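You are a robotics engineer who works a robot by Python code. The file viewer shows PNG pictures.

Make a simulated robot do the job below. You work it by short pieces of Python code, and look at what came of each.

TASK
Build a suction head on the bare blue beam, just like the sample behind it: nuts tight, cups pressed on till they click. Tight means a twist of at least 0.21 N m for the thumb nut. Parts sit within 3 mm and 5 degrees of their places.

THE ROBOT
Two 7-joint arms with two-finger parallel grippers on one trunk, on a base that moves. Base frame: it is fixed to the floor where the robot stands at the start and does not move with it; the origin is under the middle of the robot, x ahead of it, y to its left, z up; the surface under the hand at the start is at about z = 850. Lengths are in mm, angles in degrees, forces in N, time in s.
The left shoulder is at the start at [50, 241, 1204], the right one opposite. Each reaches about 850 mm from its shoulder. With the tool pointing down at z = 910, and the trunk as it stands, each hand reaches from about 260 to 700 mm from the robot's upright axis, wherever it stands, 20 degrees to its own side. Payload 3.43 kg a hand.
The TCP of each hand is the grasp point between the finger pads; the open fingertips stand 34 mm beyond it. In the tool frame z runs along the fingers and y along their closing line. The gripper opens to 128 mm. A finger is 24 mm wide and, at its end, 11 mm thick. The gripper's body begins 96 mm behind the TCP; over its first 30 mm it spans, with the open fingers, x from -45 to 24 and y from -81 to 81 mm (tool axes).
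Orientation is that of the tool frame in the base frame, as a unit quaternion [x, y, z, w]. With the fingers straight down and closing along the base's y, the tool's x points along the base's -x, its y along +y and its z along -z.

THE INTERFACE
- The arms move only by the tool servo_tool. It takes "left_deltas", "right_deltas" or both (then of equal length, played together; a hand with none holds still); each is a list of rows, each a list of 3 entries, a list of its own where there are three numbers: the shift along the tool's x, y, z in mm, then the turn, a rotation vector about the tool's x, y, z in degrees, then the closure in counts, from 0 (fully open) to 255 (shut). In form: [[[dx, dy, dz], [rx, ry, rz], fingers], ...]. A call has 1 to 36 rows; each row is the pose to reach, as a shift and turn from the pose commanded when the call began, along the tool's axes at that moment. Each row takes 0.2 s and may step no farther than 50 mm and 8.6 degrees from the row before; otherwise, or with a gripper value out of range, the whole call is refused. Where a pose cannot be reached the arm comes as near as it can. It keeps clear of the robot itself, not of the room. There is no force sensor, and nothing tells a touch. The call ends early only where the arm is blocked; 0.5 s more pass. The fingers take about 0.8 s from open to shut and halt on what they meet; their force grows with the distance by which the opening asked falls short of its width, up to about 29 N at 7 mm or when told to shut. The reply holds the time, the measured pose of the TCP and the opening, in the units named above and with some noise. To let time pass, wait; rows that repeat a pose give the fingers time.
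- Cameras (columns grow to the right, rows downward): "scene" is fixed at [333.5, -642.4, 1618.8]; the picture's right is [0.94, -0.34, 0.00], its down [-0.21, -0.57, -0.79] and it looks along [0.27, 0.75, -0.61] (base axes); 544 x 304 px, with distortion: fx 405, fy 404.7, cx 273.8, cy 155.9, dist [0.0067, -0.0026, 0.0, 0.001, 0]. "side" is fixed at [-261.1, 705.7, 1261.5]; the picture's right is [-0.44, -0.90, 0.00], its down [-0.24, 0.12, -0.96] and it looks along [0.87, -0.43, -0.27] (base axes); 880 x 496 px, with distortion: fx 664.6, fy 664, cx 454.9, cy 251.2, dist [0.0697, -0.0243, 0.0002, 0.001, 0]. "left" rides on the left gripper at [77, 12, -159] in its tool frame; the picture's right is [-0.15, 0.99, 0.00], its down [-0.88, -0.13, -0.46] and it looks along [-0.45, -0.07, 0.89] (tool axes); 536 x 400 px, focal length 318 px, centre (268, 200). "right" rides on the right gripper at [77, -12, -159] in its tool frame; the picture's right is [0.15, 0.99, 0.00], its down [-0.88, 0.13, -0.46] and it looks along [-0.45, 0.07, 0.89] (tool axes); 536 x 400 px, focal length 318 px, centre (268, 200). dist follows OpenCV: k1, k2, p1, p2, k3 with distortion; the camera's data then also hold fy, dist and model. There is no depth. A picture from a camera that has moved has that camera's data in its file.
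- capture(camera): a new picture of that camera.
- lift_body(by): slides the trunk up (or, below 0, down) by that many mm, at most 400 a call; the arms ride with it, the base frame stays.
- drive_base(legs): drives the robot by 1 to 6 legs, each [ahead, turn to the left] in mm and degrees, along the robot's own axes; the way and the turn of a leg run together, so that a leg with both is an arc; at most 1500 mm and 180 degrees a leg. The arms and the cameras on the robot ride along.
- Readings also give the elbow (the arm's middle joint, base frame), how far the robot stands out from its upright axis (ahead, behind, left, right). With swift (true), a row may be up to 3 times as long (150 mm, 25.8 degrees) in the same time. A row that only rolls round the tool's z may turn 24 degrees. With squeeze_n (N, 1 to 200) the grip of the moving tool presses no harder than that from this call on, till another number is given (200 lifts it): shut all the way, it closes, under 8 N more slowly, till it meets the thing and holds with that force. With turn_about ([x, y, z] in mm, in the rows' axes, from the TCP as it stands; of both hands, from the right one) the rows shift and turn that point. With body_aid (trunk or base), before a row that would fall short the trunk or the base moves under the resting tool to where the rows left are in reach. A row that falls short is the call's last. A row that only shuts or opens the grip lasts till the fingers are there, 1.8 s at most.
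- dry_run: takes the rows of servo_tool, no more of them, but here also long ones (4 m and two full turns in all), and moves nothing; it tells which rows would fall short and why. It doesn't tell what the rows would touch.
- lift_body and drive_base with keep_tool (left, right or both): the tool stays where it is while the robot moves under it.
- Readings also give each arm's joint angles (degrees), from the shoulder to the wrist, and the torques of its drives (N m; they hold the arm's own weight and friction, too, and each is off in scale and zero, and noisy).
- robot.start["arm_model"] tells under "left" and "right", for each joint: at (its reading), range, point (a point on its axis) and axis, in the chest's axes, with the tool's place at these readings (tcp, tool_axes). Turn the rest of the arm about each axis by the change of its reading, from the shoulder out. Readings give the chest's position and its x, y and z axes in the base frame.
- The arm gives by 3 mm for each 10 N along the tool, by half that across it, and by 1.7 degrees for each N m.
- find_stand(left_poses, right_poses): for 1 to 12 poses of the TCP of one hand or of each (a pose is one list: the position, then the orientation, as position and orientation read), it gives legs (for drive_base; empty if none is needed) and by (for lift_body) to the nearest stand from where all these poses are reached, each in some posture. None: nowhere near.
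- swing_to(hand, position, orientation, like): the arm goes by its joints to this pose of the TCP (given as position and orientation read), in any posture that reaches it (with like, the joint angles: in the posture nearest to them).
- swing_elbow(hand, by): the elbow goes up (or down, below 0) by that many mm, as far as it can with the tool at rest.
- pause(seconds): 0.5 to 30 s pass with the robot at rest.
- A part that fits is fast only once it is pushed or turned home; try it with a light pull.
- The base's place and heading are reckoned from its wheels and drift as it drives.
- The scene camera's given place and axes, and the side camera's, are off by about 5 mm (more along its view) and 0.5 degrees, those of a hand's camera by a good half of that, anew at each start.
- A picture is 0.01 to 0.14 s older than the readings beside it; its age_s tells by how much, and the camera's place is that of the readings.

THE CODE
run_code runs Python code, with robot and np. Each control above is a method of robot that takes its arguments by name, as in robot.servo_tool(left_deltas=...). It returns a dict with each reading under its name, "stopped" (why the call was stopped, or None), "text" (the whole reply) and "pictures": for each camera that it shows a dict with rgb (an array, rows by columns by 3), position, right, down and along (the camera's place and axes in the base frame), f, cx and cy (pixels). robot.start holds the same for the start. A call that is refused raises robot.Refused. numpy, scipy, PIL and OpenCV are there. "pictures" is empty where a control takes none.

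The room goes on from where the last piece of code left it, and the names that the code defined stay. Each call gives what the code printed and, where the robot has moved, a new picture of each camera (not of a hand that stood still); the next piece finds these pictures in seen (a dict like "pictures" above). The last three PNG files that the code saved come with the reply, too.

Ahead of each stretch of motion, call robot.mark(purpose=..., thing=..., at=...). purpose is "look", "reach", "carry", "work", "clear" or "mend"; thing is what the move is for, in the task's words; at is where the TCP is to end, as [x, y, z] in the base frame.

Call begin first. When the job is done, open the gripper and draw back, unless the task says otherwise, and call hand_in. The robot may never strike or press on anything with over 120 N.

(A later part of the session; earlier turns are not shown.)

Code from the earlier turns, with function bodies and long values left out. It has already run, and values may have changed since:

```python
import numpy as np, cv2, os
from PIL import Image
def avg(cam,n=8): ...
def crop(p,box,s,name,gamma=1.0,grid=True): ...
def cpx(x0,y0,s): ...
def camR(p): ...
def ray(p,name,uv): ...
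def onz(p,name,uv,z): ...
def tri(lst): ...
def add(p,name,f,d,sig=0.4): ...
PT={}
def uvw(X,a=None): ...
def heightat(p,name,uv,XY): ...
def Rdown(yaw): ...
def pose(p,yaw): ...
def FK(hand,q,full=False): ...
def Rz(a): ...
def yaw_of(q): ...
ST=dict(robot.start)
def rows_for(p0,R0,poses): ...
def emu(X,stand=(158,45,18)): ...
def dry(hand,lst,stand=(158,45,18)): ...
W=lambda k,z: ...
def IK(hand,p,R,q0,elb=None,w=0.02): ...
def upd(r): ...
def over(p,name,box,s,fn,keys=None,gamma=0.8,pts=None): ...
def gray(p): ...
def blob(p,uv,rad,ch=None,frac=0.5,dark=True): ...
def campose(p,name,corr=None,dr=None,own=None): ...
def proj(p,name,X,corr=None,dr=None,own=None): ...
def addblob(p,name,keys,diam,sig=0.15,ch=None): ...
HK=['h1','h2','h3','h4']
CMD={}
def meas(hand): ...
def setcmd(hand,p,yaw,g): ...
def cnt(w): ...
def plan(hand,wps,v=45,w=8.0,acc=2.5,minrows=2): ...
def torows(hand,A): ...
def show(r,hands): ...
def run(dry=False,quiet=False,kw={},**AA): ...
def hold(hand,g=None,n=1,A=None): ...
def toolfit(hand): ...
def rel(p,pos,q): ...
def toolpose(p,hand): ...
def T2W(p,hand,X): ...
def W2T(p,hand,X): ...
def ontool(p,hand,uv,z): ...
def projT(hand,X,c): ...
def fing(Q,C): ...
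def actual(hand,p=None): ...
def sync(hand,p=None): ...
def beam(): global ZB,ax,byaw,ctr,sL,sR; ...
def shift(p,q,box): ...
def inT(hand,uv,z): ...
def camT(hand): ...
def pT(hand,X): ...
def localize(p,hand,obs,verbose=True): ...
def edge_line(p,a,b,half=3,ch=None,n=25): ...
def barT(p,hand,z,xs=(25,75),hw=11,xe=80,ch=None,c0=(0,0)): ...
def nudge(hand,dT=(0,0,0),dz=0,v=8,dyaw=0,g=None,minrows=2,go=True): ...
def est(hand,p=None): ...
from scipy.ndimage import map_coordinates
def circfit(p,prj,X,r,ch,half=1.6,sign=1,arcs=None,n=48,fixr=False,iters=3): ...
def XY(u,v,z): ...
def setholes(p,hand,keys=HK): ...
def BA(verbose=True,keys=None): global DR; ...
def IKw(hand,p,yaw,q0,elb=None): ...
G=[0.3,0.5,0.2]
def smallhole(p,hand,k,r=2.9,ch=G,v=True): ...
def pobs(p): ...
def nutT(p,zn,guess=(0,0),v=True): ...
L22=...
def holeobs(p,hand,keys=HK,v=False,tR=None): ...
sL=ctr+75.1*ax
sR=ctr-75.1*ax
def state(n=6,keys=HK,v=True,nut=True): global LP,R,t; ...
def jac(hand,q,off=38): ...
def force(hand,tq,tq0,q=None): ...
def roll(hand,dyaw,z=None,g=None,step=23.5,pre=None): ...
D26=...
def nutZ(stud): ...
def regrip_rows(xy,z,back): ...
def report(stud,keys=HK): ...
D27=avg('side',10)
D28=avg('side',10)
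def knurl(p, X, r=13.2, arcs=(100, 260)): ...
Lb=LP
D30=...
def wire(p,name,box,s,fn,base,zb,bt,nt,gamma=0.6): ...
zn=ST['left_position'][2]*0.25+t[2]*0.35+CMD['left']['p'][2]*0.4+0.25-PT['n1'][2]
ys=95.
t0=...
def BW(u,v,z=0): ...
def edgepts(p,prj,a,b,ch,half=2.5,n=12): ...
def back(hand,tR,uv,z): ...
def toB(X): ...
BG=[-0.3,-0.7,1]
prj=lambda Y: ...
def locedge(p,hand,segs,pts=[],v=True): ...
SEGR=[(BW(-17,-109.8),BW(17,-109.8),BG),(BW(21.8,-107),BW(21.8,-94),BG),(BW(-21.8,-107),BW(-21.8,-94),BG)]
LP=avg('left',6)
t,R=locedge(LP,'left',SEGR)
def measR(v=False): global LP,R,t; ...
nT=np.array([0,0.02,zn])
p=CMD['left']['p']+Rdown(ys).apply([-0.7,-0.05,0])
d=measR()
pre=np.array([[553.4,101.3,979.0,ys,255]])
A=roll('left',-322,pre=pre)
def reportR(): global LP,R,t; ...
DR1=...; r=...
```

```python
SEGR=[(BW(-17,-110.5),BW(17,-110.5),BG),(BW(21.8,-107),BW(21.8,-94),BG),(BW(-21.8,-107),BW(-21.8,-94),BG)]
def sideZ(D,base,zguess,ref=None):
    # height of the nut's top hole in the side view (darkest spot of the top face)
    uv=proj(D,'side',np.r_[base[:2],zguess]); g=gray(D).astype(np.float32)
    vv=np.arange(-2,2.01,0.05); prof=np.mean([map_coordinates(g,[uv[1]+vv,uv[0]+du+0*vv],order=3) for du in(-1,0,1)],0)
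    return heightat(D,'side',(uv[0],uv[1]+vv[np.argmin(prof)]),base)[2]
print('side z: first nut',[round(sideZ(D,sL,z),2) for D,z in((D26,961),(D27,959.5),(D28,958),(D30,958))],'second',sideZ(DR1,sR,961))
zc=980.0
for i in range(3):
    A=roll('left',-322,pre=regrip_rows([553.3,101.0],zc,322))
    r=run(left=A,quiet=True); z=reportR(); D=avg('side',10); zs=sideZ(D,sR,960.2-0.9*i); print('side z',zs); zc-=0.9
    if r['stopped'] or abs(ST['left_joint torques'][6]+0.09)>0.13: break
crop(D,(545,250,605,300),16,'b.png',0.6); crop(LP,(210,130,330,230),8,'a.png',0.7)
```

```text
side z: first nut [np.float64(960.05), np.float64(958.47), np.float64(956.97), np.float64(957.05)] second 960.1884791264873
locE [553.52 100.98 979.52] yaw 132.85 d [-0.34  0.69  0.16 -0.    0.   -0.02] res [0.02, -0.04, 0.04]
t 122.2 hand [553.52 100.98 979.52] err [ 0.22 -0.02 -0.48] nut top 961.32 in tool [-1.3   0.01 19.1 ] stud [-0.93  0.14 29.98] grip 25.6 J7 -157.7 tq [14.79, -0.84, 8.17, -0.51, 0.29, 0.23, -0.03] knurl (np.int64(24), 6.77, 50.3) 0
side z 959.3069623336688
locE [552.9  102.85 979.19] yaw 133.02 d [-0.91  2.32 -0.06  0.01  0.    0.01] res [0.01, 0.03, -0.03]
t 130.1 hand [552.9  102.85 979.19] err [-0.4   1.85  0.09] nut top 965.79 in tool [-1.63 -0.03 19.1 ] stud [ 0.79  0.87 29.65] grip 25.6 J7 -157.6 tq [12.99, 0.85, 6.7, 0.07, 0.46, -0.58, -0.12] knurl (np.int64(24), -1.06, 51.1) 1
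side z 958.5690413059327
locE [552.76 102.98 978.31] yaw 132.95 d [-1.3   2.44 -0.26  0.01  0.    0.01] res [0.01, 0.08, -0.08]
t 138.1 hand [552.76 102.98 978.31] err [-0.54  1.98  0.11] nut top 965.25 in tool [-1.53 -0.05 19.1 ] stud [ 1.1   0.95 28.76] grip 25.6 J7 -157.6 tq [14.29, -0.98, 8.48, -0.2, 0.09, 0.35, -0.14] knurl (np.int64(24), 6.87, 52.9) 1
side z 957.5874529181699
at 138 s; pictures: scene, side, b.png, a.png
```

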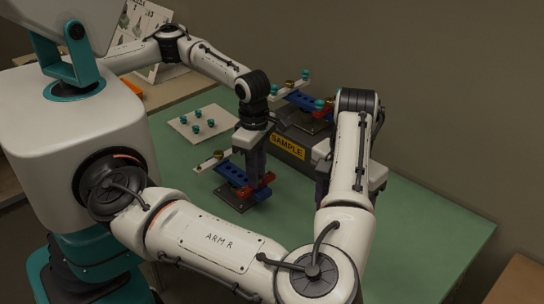

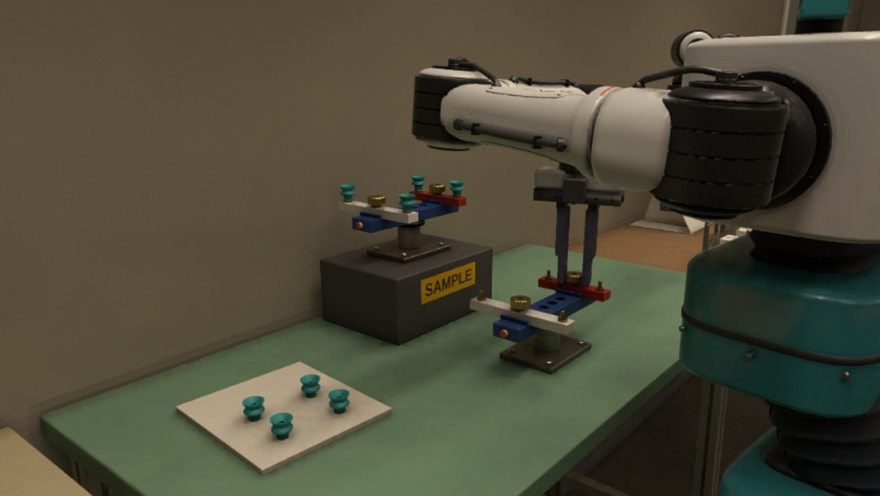

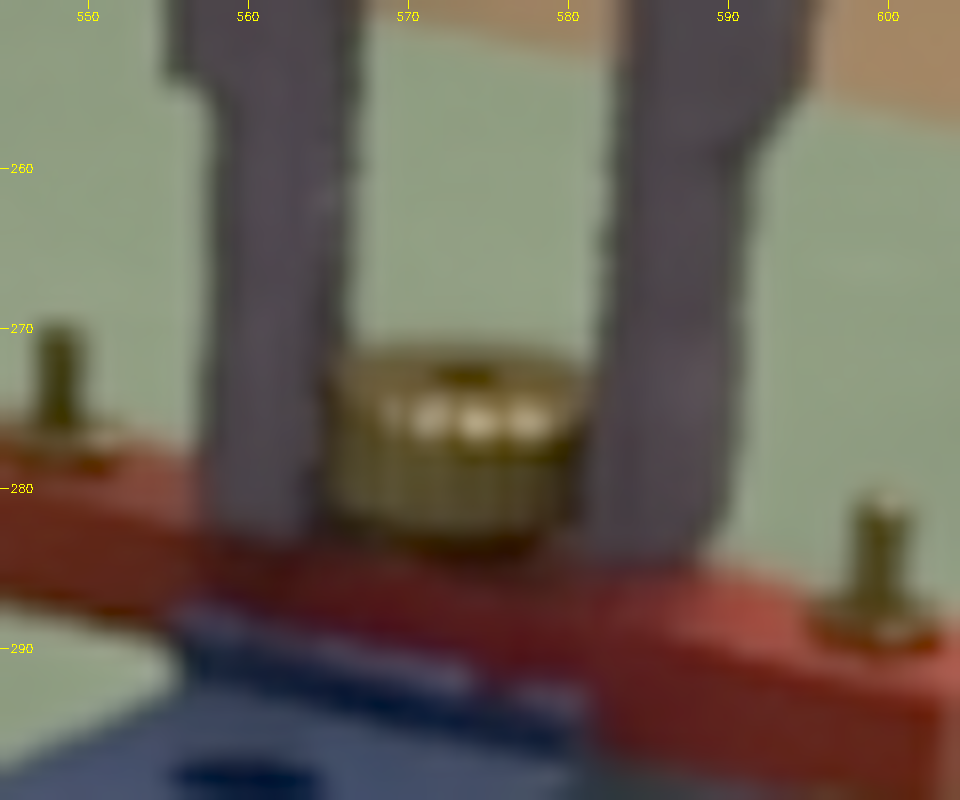

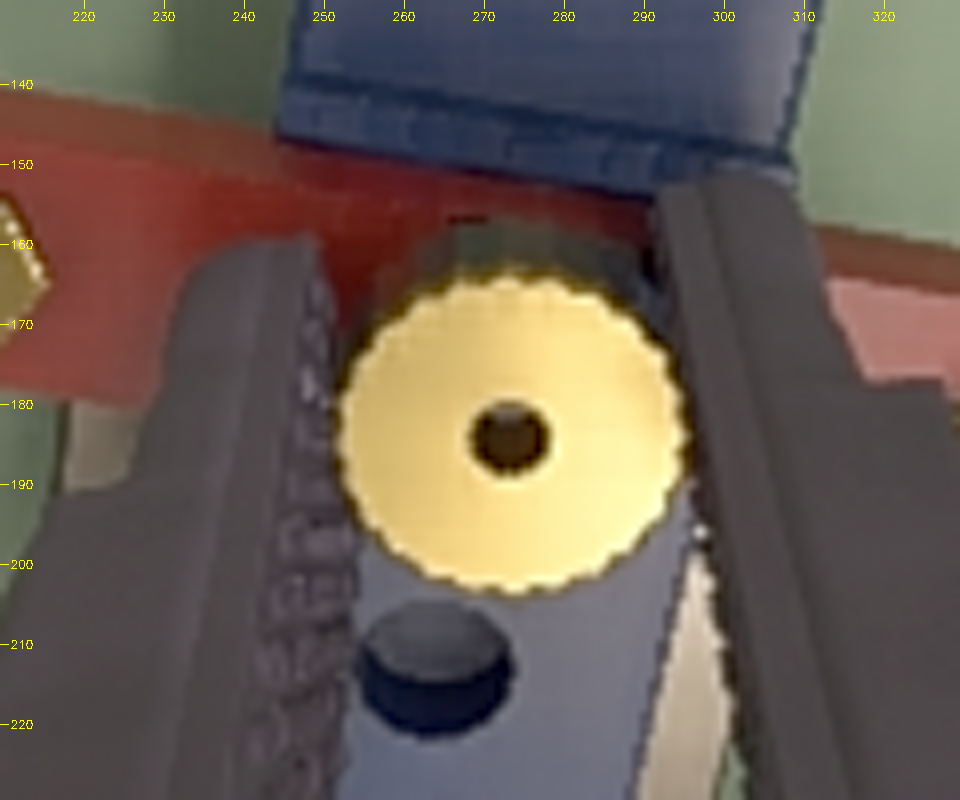

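```python
def quick():
    global LP
    LP=avg('left',6); X=nutT(LP,zn,v=False); D=avg('side',10)
    print('t',ST['time_s'],'pos',ST['left_position'],'in tool',X,'grip',ST['left_grip_width'],'J7',ST['left_joint angles'][6],'tq',ST['left_joint torques'],'knurl',knurl(LP,X),'side z %.2f'%sideZ(D,sR,957.3)); return D
A=roll('left',-290,pre=regrip_rows([553.3,101.8],977.2,322))
r=run(left=A,quiet=True); D=quick()
c=CMD['left']; A=np.array([[*c['p'],c['yaw']-3,255],[*c['p'],c['yaw']-5,255]])
r=run(left=A,quiet=True); D=quick()
crop(D,(545,250,605,300),16,'b.png',0.6); crop(LP,(210,130,330,230),8,'a.png',0.7)
```

```text
t 146.1 pos [553.6, 102.0, 977.2] in tool [-0.89  0.04 19.1 ] grip 26.2 J7 -125.1 tq [13.58, -0.22, 6.8, -0.18, -0.04, -0.34, -0.39] knurl (np.int64(24), -1.84, 50.9) side z 957.22
t 146.7 pos [553.2, 101.9, 977.2] in tool [-0.58  0.03 19.1 ] grip 26.6 J7 -130.1 tq [13.11, 0.18, 6.79, -0.23, 0.12, -0.48, -0.48] knurl (np.int64(24), -6.63, 52.2) side z 957.22
at 147 s; pictures: scene, left, side, b.png, a.png
```

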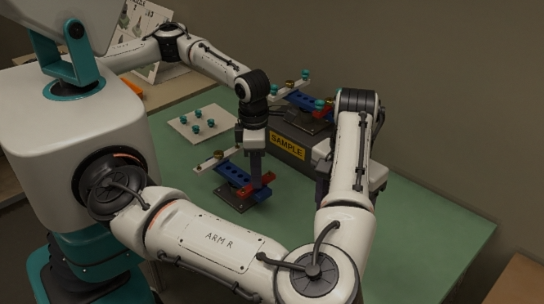

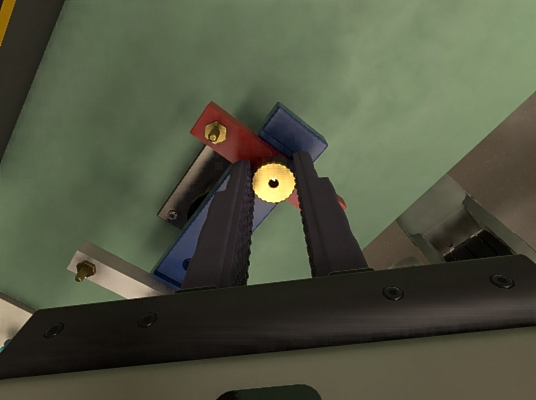

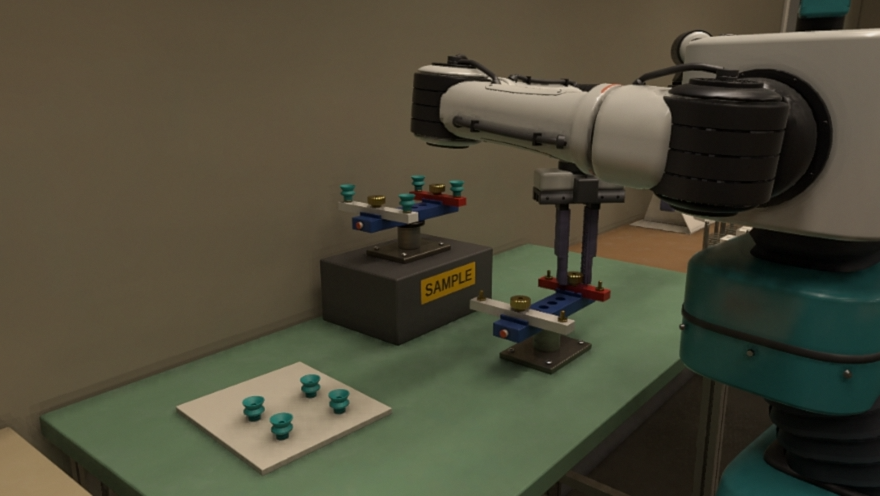

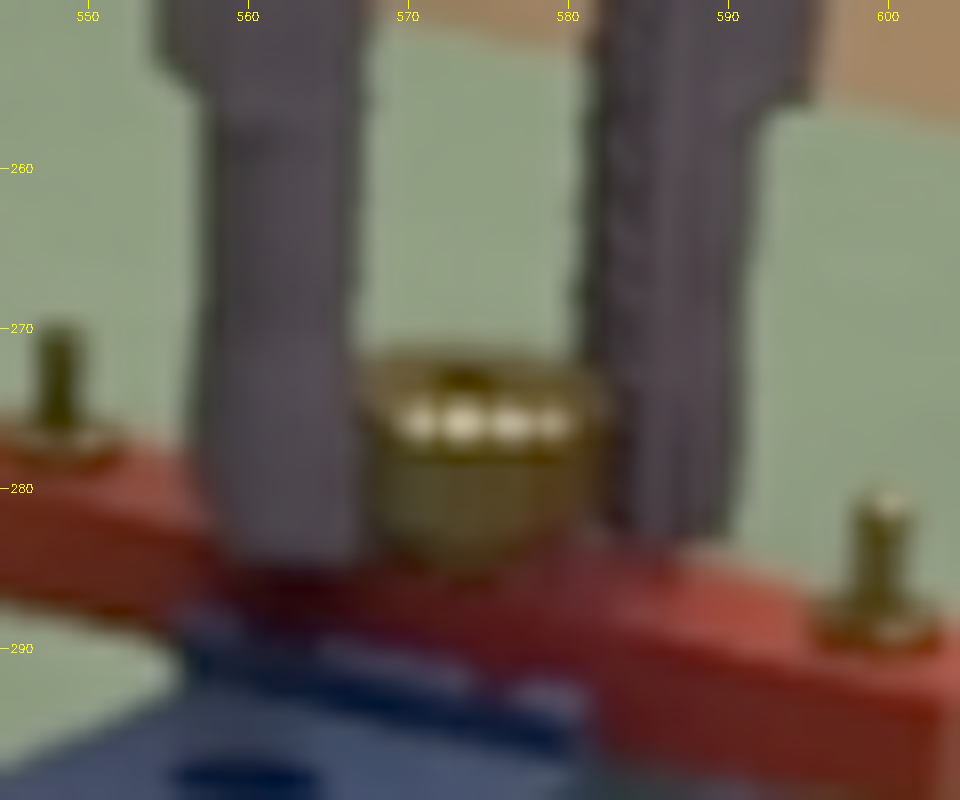

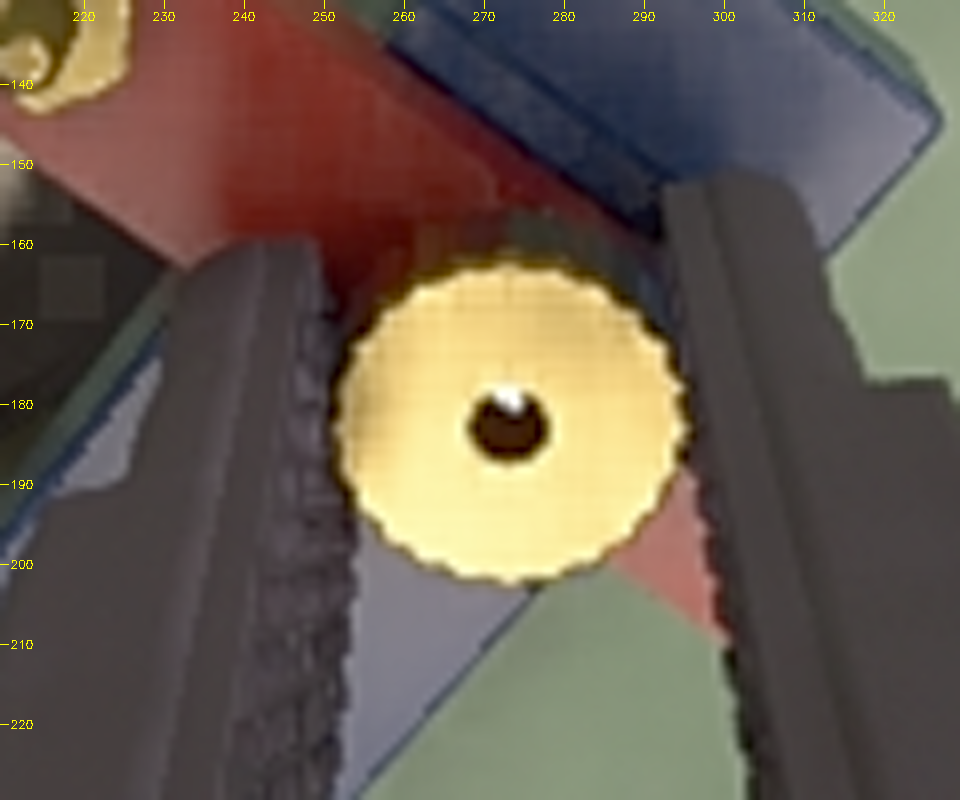

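```python
yc=25.
c=dict(CMD['left']); tgt=np.r_[PT['c1'][:2],928]
robot.mark(purpose='clear',thing='thumb nut',at=[553,102,1005])
A0=hold('left',cnt(37))
setcmd('left',A0[-1,:3],c['yaw'],cnt(37)); p0=A0[-1,:3]
A=plan('left',[(p0+[0,0,26],c['yaw']+6,None),(np.r_[520,215,1028],-120,cnt(44)),(np.r_[478,450,1000],5,None),(tgt+[0,-1,20],yc,None),(tgt,yc,None)],v=38,w=19,acc=3)
CMD['left']=c
print(A)
r=run(left=A0,quiet=True)
r=run(dry=True,left=A)
if 'every row' in r['text']:
    robot.mark(purpose='reach',thing='cup',at=[float(tgt[0]),float(tgt[1]),895])
    r=run(left=A,kw=dict(swift=True)); print(est('left'),tgt)
    L40=avg('left',8); over(L40,'left',(150,60,450,280),4,'a.png')
    D40=avg('side',16); crop(D40,(465,255,625,350),8,'b.png',0.6); print(sideZ(D40,sL,957),sideZ(D40,sR,957))
```

```text
[[ 553.3   101.8   983.51 -198.96  181.29]
 [ 553.3   101.8  1002.42 -194.52  181.29]
 [ 548.98  115.16 1014.84 -178.74  178.85]
 [ 539.7   144.75 1022.29 -159.81  174.04]
 [ 529.73  178.26 1026.38 -140.87  169.7 ]
 [ 520.77  211.73 1027.98 -121.94  167.37]
 [ 513.65  243.71 1027.51 -103.    167.34]
 [ 507.03  276.42 1025.93  -84.07  167.34]
 [ 500.73  310.   1023.33  -65.14  167.34]
 [ 494.62  344.69 1019.61  -46.2   167.34]
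 [ 488.6   380.92 1014.52  -27.28  167.34]
 [ 482.81  417.72 1007.77   -9.27  167.34]
 [ 477.42  454.06  998.67    6.65  167.34]
 [ 473.13  485.59  978.53   18.65  167.34]
 [ 470.92  503.54  953.1    24.79  167.34]
 [ 470.84  505.45  934.31   25.    167.34]
 [ 470.84  505.57  928.     25.    167.34]]
17 rows every row is in reach
left t 151.1 pos [471.2 504.  927.2] err [ 0.36 -1.57 -0.8 ] yaw 24.96 tilt [-0.16  0.2 ] grip 43.9 
  q [100.2, 63.9, -109.8, 104.7, 91.5, -78.8, 46.8] tq [11.07, -1.03, 6.59, -0.13, -0.07, -0.03, -0.11] chest z 1202.2  
(array([470.55, 504.21, 927.24]), np.float64(24.94449096831955)) [470.84 505.57 928.  ]
956.9999999999998 957.3251519284191
at 151 s; pictures: scene, left, side, a.png, b.png
```

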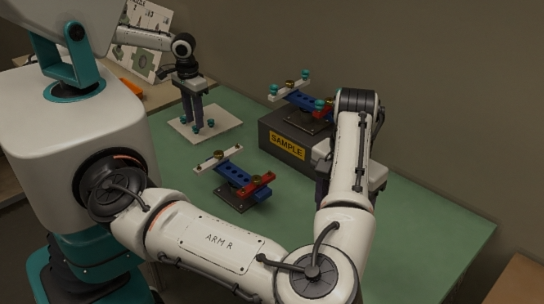

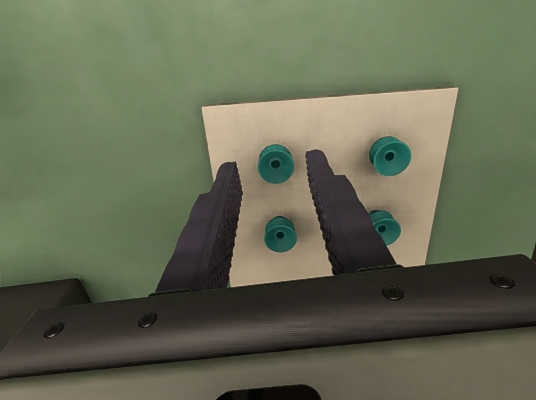

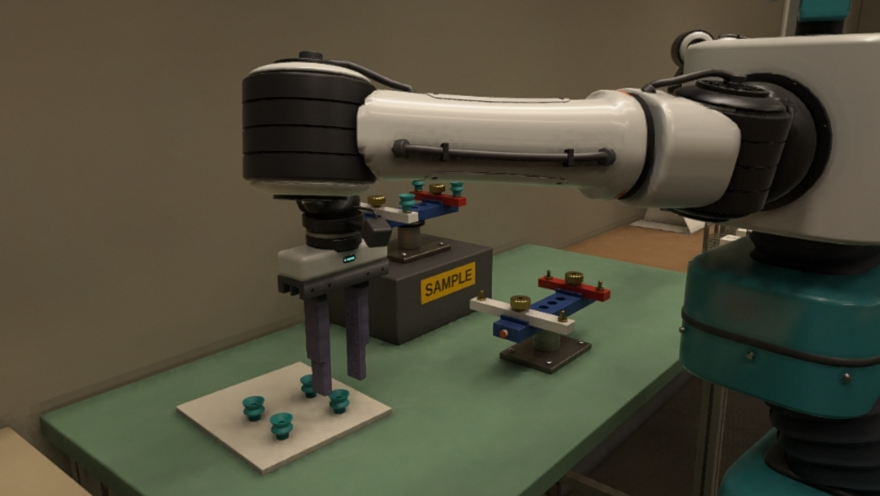

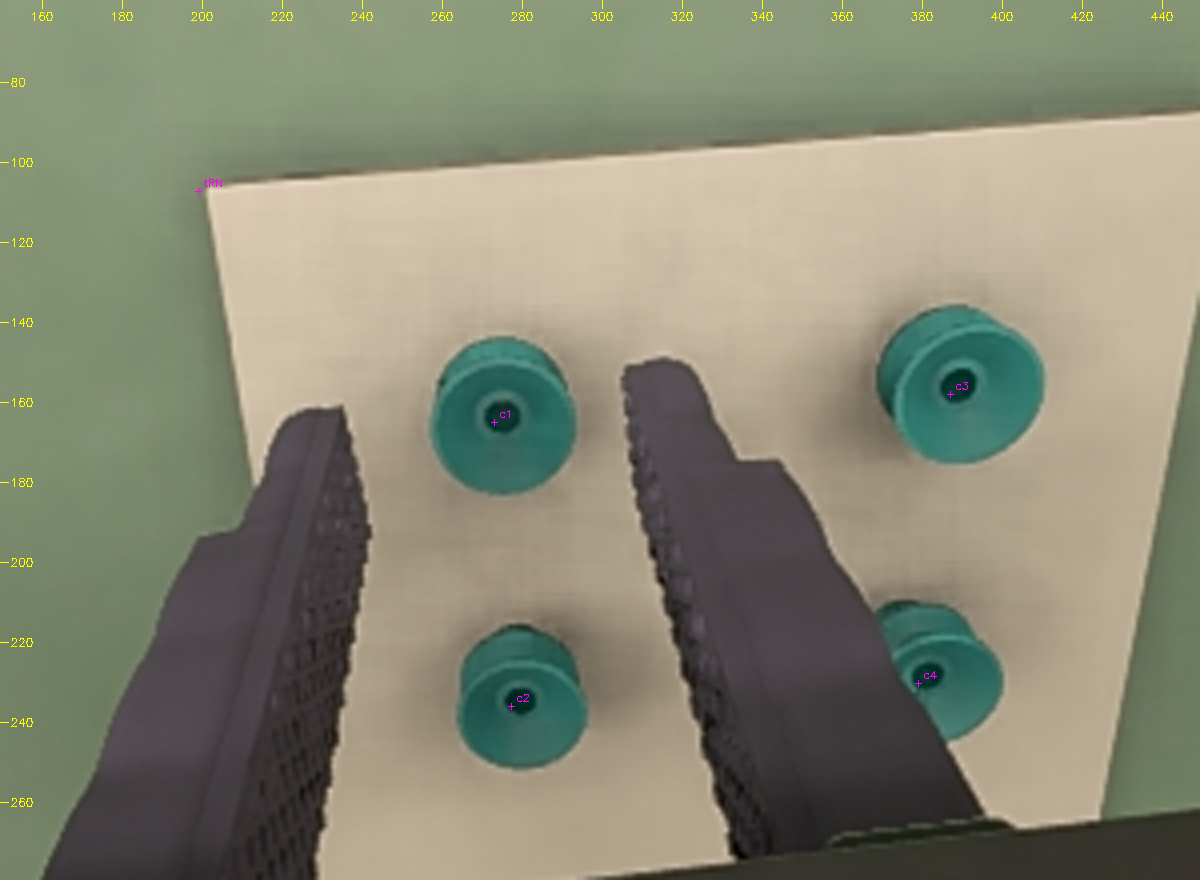

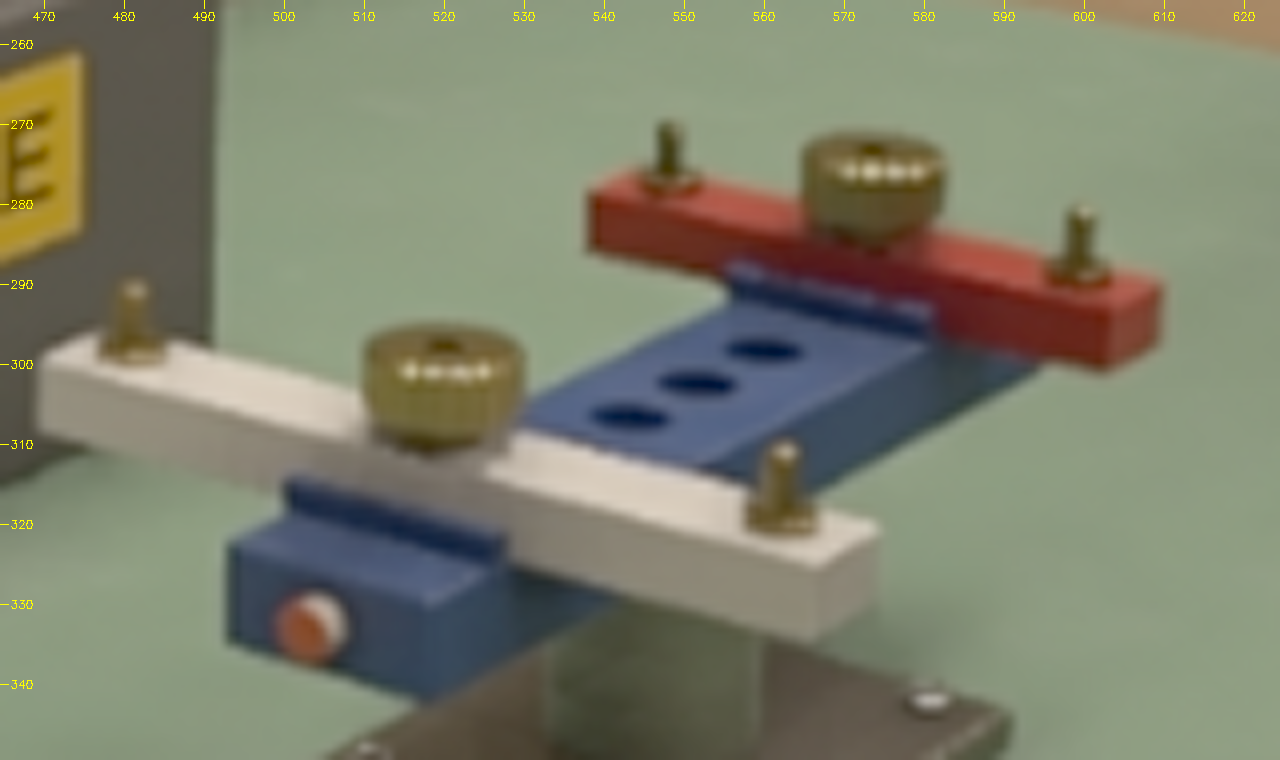

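```python
def locC(p,ks):
    global t,R
    ob=[(PT[k],smallhole(p,'left',k,v=False),0.12) for k in ks]
    t,R=localize(p,'left',ob); return t,R
locC(L40,['c1','c2','c3','c4']); err=t-CMD['left']['p']; print((PT['c1']-t)@R,err)
tgt=np.r_[PT['c1'][:2]-0.3*err[:2],894.5]
A=plan('left',[(tgt,yc,cnt(38))],v=16)
A=np.vstack([A,hold('left',255,1,A)])
r=run(left=A)
L41=avg('left',8); locC(L41,['c2','c3']); crop(L41,(210,130,330,260),7,'a.png',0.7)
def cupT(p,zh,guess=(0,0),v=True):
    X,rr,e=circfit(p,lambda Y:pT('left',Y),np.r_[guess,zh],3.17,G,half=2.0)
    X,rr,e=circfit(p,lambda Y:pT('left',Y),X,3.17,G,half=1.2)
    if v: print('cup hole in tool',X,round(rr,2),round(e,2))
    return X
zh=t[2]-PT['c1'][2]; cT=cupT(L41,zh)
D=avg('side',8); crop(D,(300,360,380,430),10,'b.png',0.7)
```

```text
loc [471.08 503.33 927.75] yaw 24.57 tilt [-0.16  0.2 ] d [ 1.55 -1.61  0.42 -0.01 -0.04 -0.38] res [0.12 0.1  0.03 0.05]
[-0.77  1.91 52.51] [ 0.24 -2.24 -0.25]
left t 153.1 pos [471.6 506.5 894.3] err [ 0.83  0.26 -0.2 ] yaw 24.96 tilt [-0.16  0.2 ] grip 23.3 
  q [96.1, 63.2, -110.7, 103.3, 88.9, -74.7, 46.6] tq [11.04, -0.98, 6.5, -0.1, 0.06, -0.13, -0.09] chest z 1202.2  
loc [471.35 505.53 894.94] yaw 24.69 tilt [-0.27  0.28] d [ 0.3  -2.61  0.13  0.02  0.03 -0.2 ] res [0.05 0.04]
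cup hole in tool [ 0.26 -0.03 19.7 ] 3.2 0.1
at 153 s; pictures: scene, left, side, a.png, b.png
```

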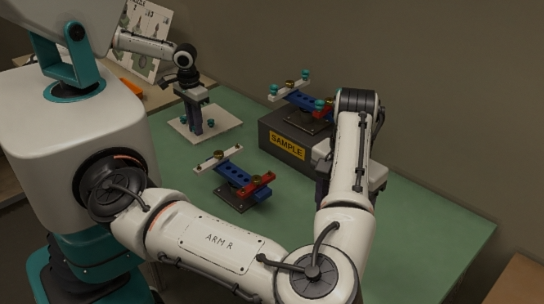

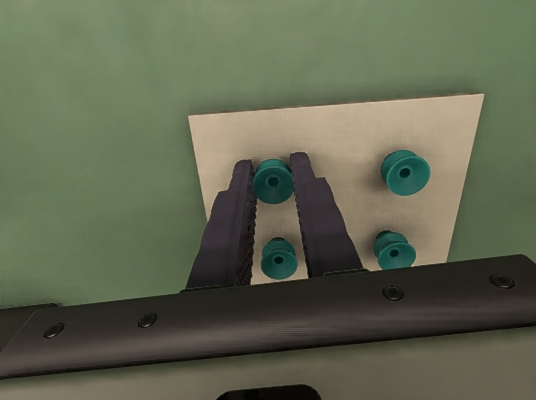

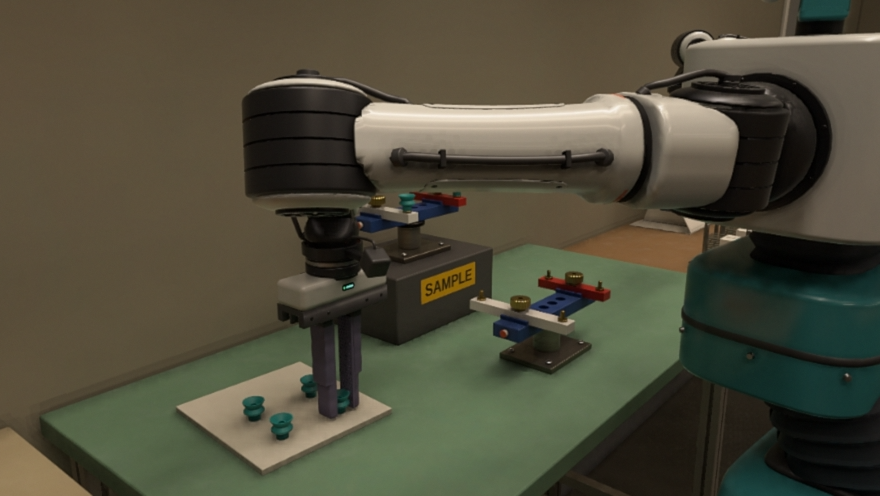

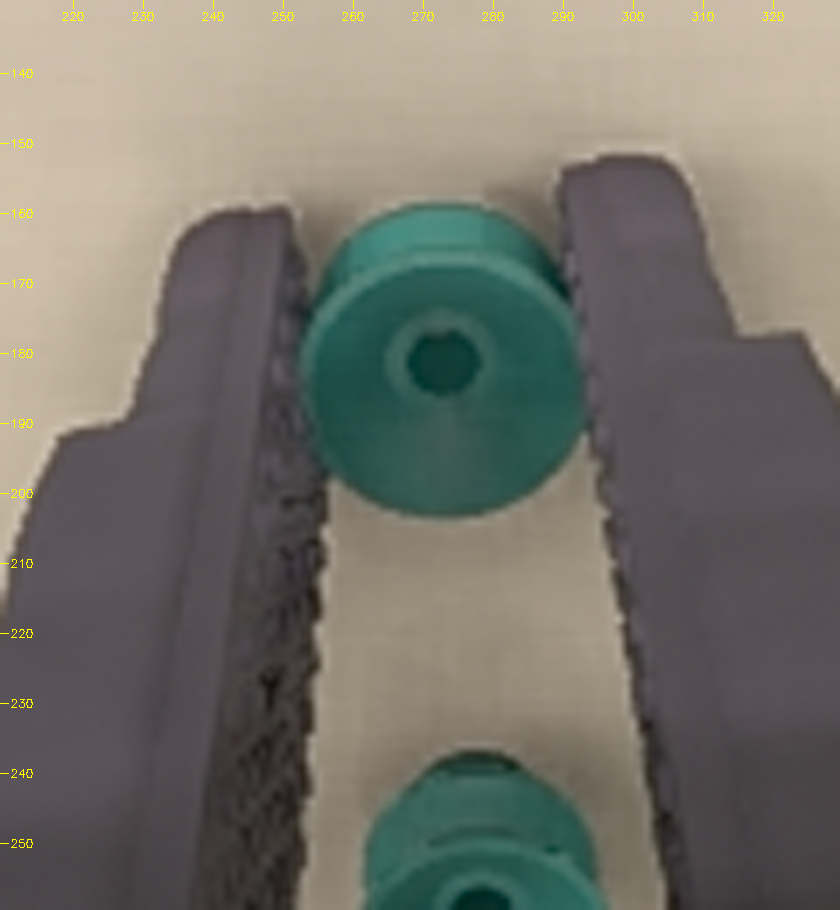

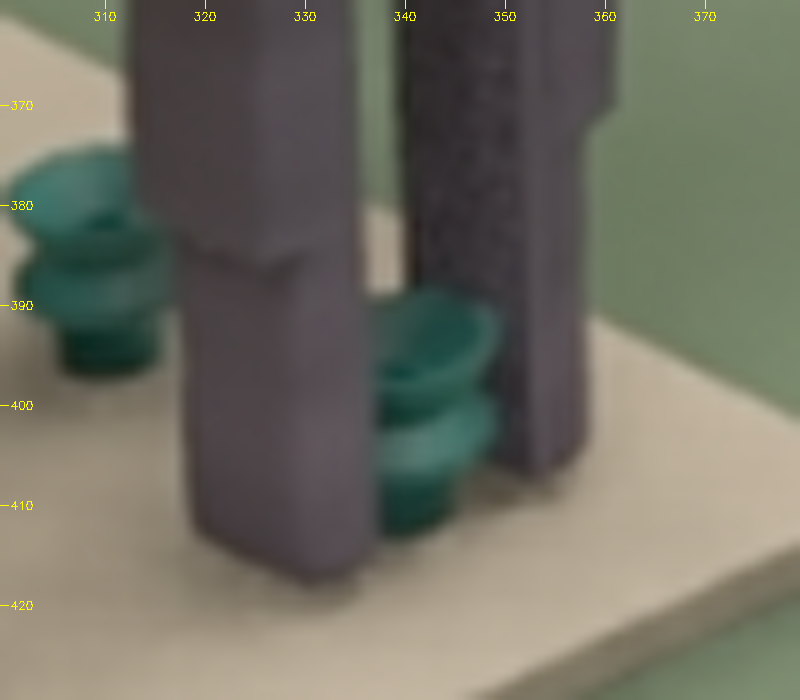

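```python
PIN={'RF':BW(45,-75.1,27.6),'RN':BW(-45,-75.1,27.6),'WF':BW(67,75.3,27.6),'WN':BW(-67.2,74.9,27.6)}
def carry(k,zh,cT,up=24,dry=False):
    tgt=np.r_[PIN[k][:2]-Rdown(yc).apply(cT)[:2],PIN[k][2]+zh+19.2+up]
    p0=CMD['left']['p']; d=tgt-p0; d[2]=0; L=np.linalg.norm(d); d/=L
    A=plan('left',[(p0+[0,0,26],yc,None),(np.r_[(p0+d*55)[:2],985],yc,None),(np.r_[(p0+d*min(170,L*0.6))[:2],1026],yc,None),(tgt-d*6+[0,0,4],yc,None),(tgt,yc,None)],v=38,acc=4)
    r=run(dry=True,left=A)
    if 'every row' in r['text'] and not dry:
        robot.mark(purpose='carry',thing='cup',at=[float(tgt[0]),float(tgt[1]),981.5])
        r=run(left=A)
    return A
A=carry('RF',zh,cT); print(A)
L42=avg('left',8); over(L42,'left',(200,40,450,240),5,'a.png',keys=HK,pts=PIN); t0=np.array(ST['left_joint torques'])
t,R=localize(L42,'left',holeobs(L42,'left',v=True)); print(t-CMD['left']['p']); cupT(L42,zh)
crop(L42,(240,120,310,210),12,'b.png',0.7)
```

```text
17 rows every row is in reach
left t 157.0 pos [ 595.3  121.9 1017.3] err [1.39 1.19 0.26] yaw 25.18 tilt [-0.2  -0.16] grip 23.3 
  q [103.9, 0.6, -98.4, 79.1, 105.5, -84.7, 83.6] tq [14.41, 1.3, 6.39, -1.47, 0.01, -0.03, -0.04] chest z 1202.4  
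[[ 470.77  506.24  899.05   25.    255.  ]
 [ 470.77  506.24  912.71   25.    255.  ]
 [ 471.8   503.    934.96   25.    255.  ]
 [ 477.64  484.73  960.17   25.    255.  ]
 [ 486.35  457.44  982.58   25.    255.  ]
 [ 495.94  427.41 1000.77   25.    255.  ]
 [ 506.09  395.64 1015.32   25.    255.  ]
 [ 516.8   362.13 1024.52   25.    255.  ]
 [ 527.85  327.51 1025.99   25.    255.  ]
 [ 538.93  292.82 1025.87   25.    255.  ]
 [ 550.01  258.13 1025.57   25.    255.  ]
 [ 561.09  223.45 1025.01   25.    255.  ]
 [ 572.17  188.77 1024.1    25.    255.  ]
 [ 581.86  158.44 1022.89   25.    255.  ]
 [ 588.77  136.79 1021.72   25.    255.  ]
 [ 592.84  124.06 1019.93   25.    255.  ]
 [ 593.91  120.71 1017.04   25.    255.  ]]
h1 [-0.87  2.59  0.  ] 7.82 0.1
h2 [-0.86  2.43  0.  ] 7.82 0.09
h3 [-0.84  2.26  0.  ] 7.82 0.08
h4 [-0.89  2.15  0.  ] 7.86 0.1
loc [ 594.6   121.04 1016.97] yaw 25.05 tilt [-0.19 -0.22] d [ 1.3  -2.31 -1.28 -0.03 -0.02  0.11] res [0.04 0.01 0.04 0.05]
[ 0.7   0.32 -0.07]
cup hole in tool [ 0.25 -0.03 19.7 ] 3.19 0.08
at 157 s; pictures: scene, left, side, a.png, b.png
```

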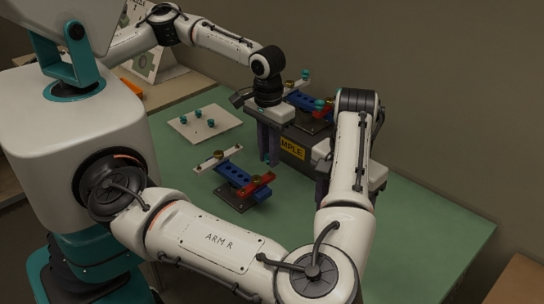

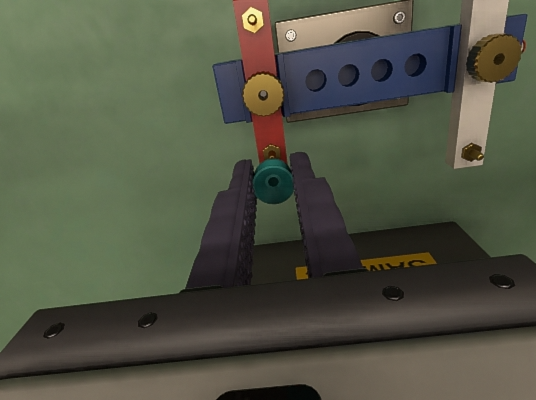

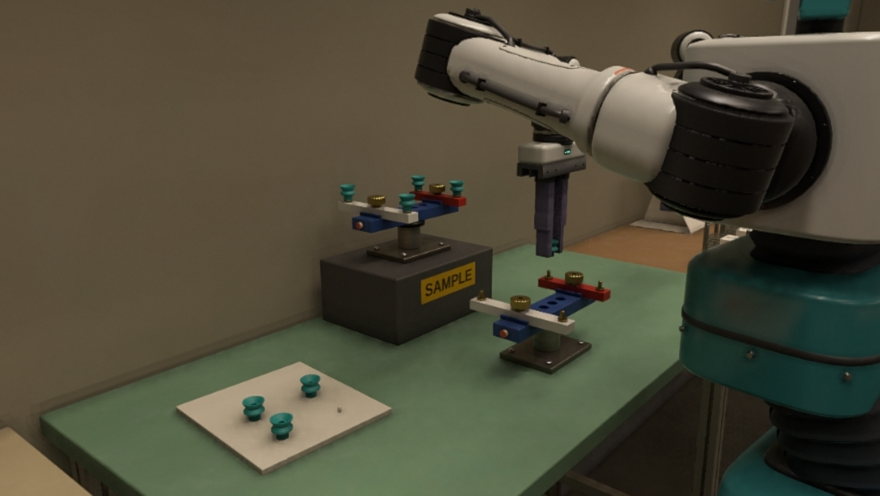

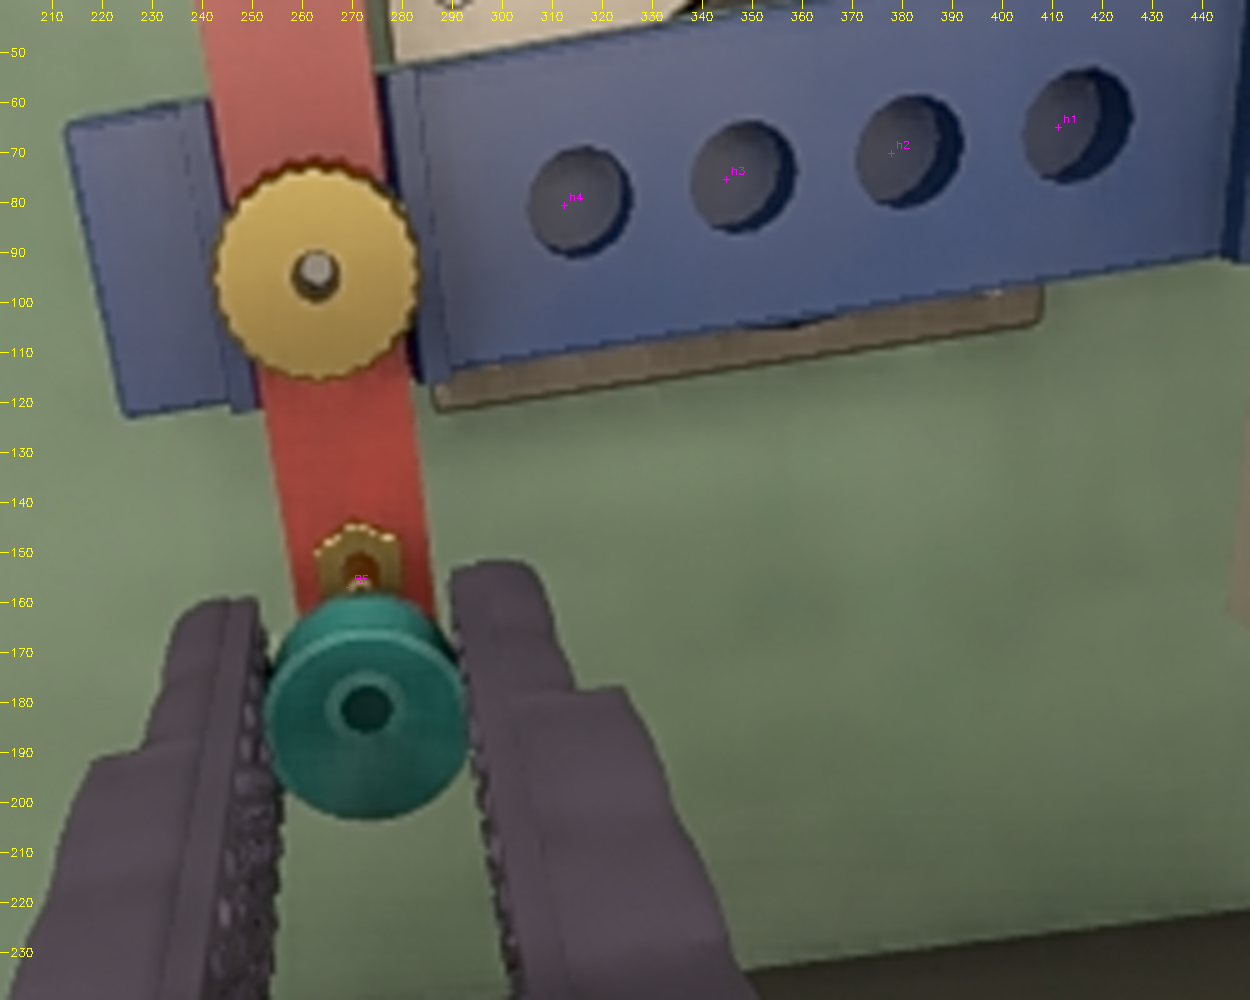

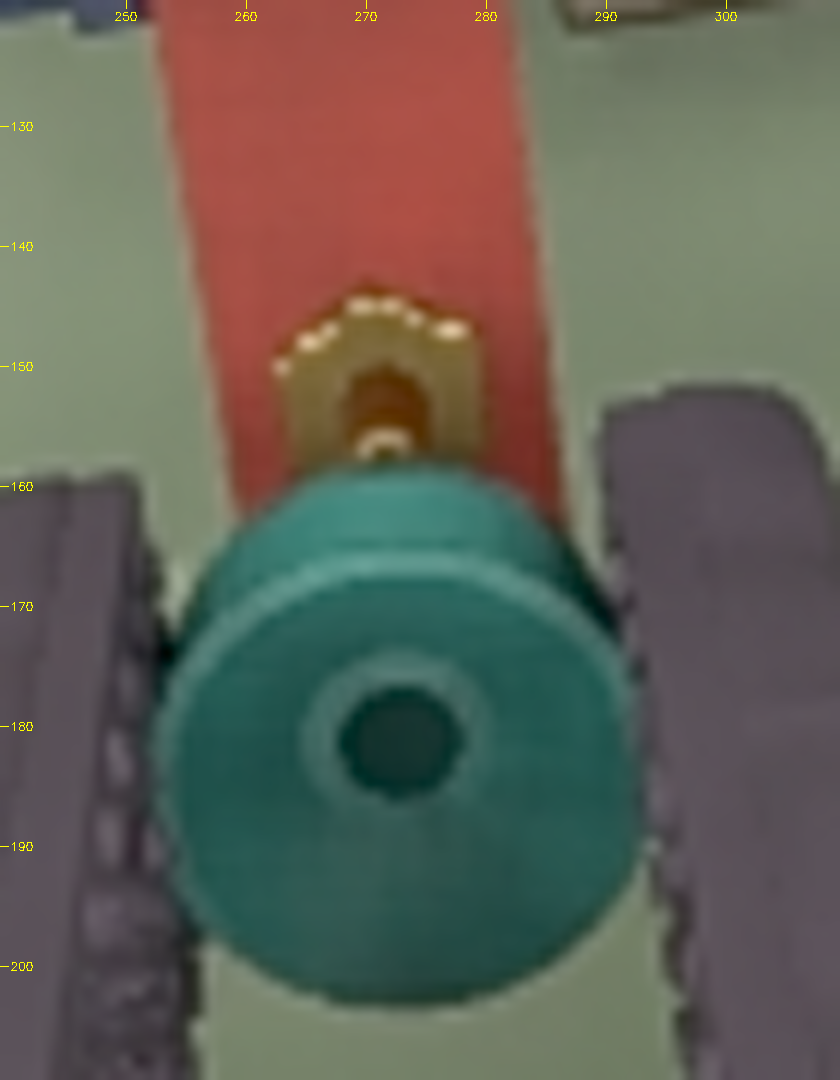

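```python
def overT(p,tR,box,s,fn,pts,gamma=0.7,hexes=[]):
    a=crop(p,box,s,None,gamma); prj=lambda Y:pT('left',(np.array(Y)-tR[0])@tR[1])
    def P(X): q=prj(X); return (int((q[0]-box[0]+.5)*s*16),int((q[1]-box[1]+.5)*s*16))
    for X,r_ in pts:
        Q=[P(np.array(X)+[r_*np.cos(k),r_*np.sin(k),0]) for k in np.linspace(0,2*np.pi,33)]
        for i in range(0,32,2): cv2.line(a,Q[i],Q[i+1],(0,255,255),1,cv2.LINE_AA,4)
    if fn: Image.fromarray(a).save(fn)
    return a
tR42=(t.copy(),R.copy()); tRb=localize(Lb,'left',holeobs(Lb,'left'))
def pinview(p,tR,k,s=14,w=18):
    uv=np.round(pT('left',(PIN[k]-[0,0,8]-tR[0])@tR[1])).astype(int); box=(uv[0]-w,max(uv[1]-w,0),uv[0]+w,max(uv[1]-w,0)+2*w)
    print(k,box)
    return overT(p,tR,box,s,None,[(PIN[k],2.0),(PIN[k]-[0,0,11.3],3.0),(PIN[k]-[0,0,11.3],7.0)])
Image.fromarray(np.vstack([np.hstack([pinview(L42,tR42,k) for k in('RF','RN','WF')]),np.hstack([pinview(Lb,tRb,k) for k in('WF','WN')]+[pinview(L22,localize(L22,'left',pobs(L22)),'WN')])])).save('a.png')
prj=lambda Y:pT('left',(np.array(Y)-t)@R)
for s_ in (sR,sL):
    X,rr,e=circfit(L42,prj,np.r_[s_[:2],957.5],3.25,G,half=1.3); print(toB(X),rr,e)
```

```text
loc [489.19 238.09 980.13] yaw 128.02 tilt [ 0.22 -0.27] d [ 1.32  1.63 -0.71  0.01 -0.01  0.04] res [0.05 0.08 0.03]
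RF (np.int64(254), np.int64(136), np.int64(290), np.int64(172))
RN (np.int64(234), np.int64(0), np.int64(270), np.int64(36))
WF (np.int64(455), np.int64(136), np.int64(491), np.int64(172))
WF (np.int64(152), np.int64(147), np.int64(188), np.int64(183))
WN (np.int64(356), np.int64(162), np.int64(392), np.int64(198))
loc [488.44 238.17 991.79] yaw 98.07 tilt [-0.09 -0.05] d [ 1.14  1.3  -0.59 -0.03  0.02  0.1 ] res [0.   0.05 0.02 0.46 0.16 0.13 0.07 0.06 0.04 0.11]
WN (np.int64(347), np.int64(106), np.int64(383), np.int64(142))
[  0.01 -75.1   30.96] 3.322203947045781 0.08444325989707331
[ 0.1  75.42 30.96] 3.3269098368870478 0.0699373639242818
at 157 s; pictures: a.png
```

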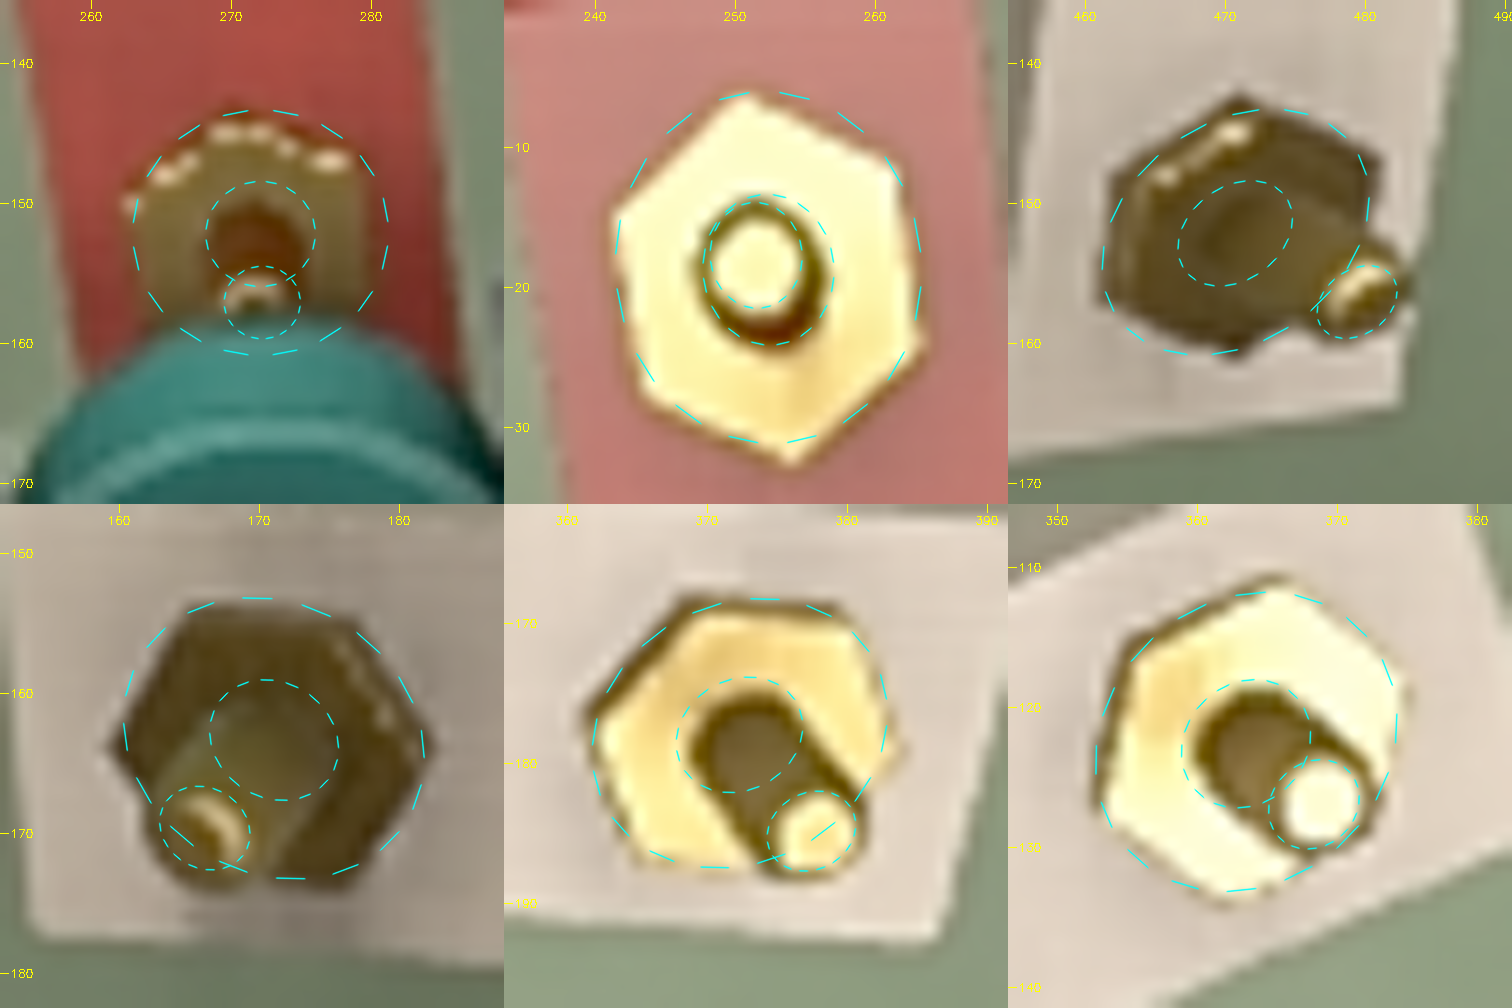

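```python
PIN={'RF':BW(45.3,-75.55,27.6),'RN':BW(-45,-75.25,27.6),'WF':BW(66.8,75.5,27.6),'WN':BW(-67.15,74.9,27.6)}
def measP(k,n=6):
    global t,R,LP,cT
    LP=avg('left',n); ob=holeobs(LP,'left')
    for s_ in (sR,sL):
        uv=proj(LP,'left',np.r_[s_[:2],957.5])
        if 25<uv[0]<510 and 25<uv[1]<(135 if 215<uv[0]<330 else 250) and len(ob)>=2:
            t,R=localize(LP,'left',ob,False); prj=lambda Y:pT('left',(np.array(Y)-t)@R)
            X,rr,e=circfit(LP,prj,np.r_[s_[:2],957.5],3.3,G,half=1.3)
            if e<0.15 and abs(rr-3.3)<0.2: ob.append((np.r_[s_[:2],957.5],prj(X),0.25))
    t,R=localize(LP,'left',ob,False); cT=cupT(LP,zh,cT[:2],v=False)
    d=(PIN[k]-t)@R-cT-[0,0,19.2]; F=force('left',ST['left_joint torques'],t0)
    print('t',ST['time_s'],'n',len(ob),'hand',t,'err',t-CMD['left']['p'],'cupT',cT,'tip - cup bottom',d,'F',F,'grip',ST['left_grip_width']); return d,F
def totip(k,gap=1.8):
    p=np.r_[PIN[k][:2]-Rdown(yc).apply(cT)[:2]-[0.2,0.1],PIN[k][2]+zh+19.2+gap]
    A=plan('left',[(p+[0,0,3],yc,None),(p,yc,None)],v=8,acc=2); return run(left=A,quiet=True)
totip('RF'); d,F=measP('RF')
```

```text
t 158.3 n 5 hand [595.31 119.74 994.47] err [ 1.14 -0.6  -0.38] cupT [ 0.25 -0.03 19.7 ] tip - cup bottom [0.46 1.1  1.42] F [ 0.18 -0.2  -0.12] grip 23.3
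at 158 s; pictures: scene, left, side
```

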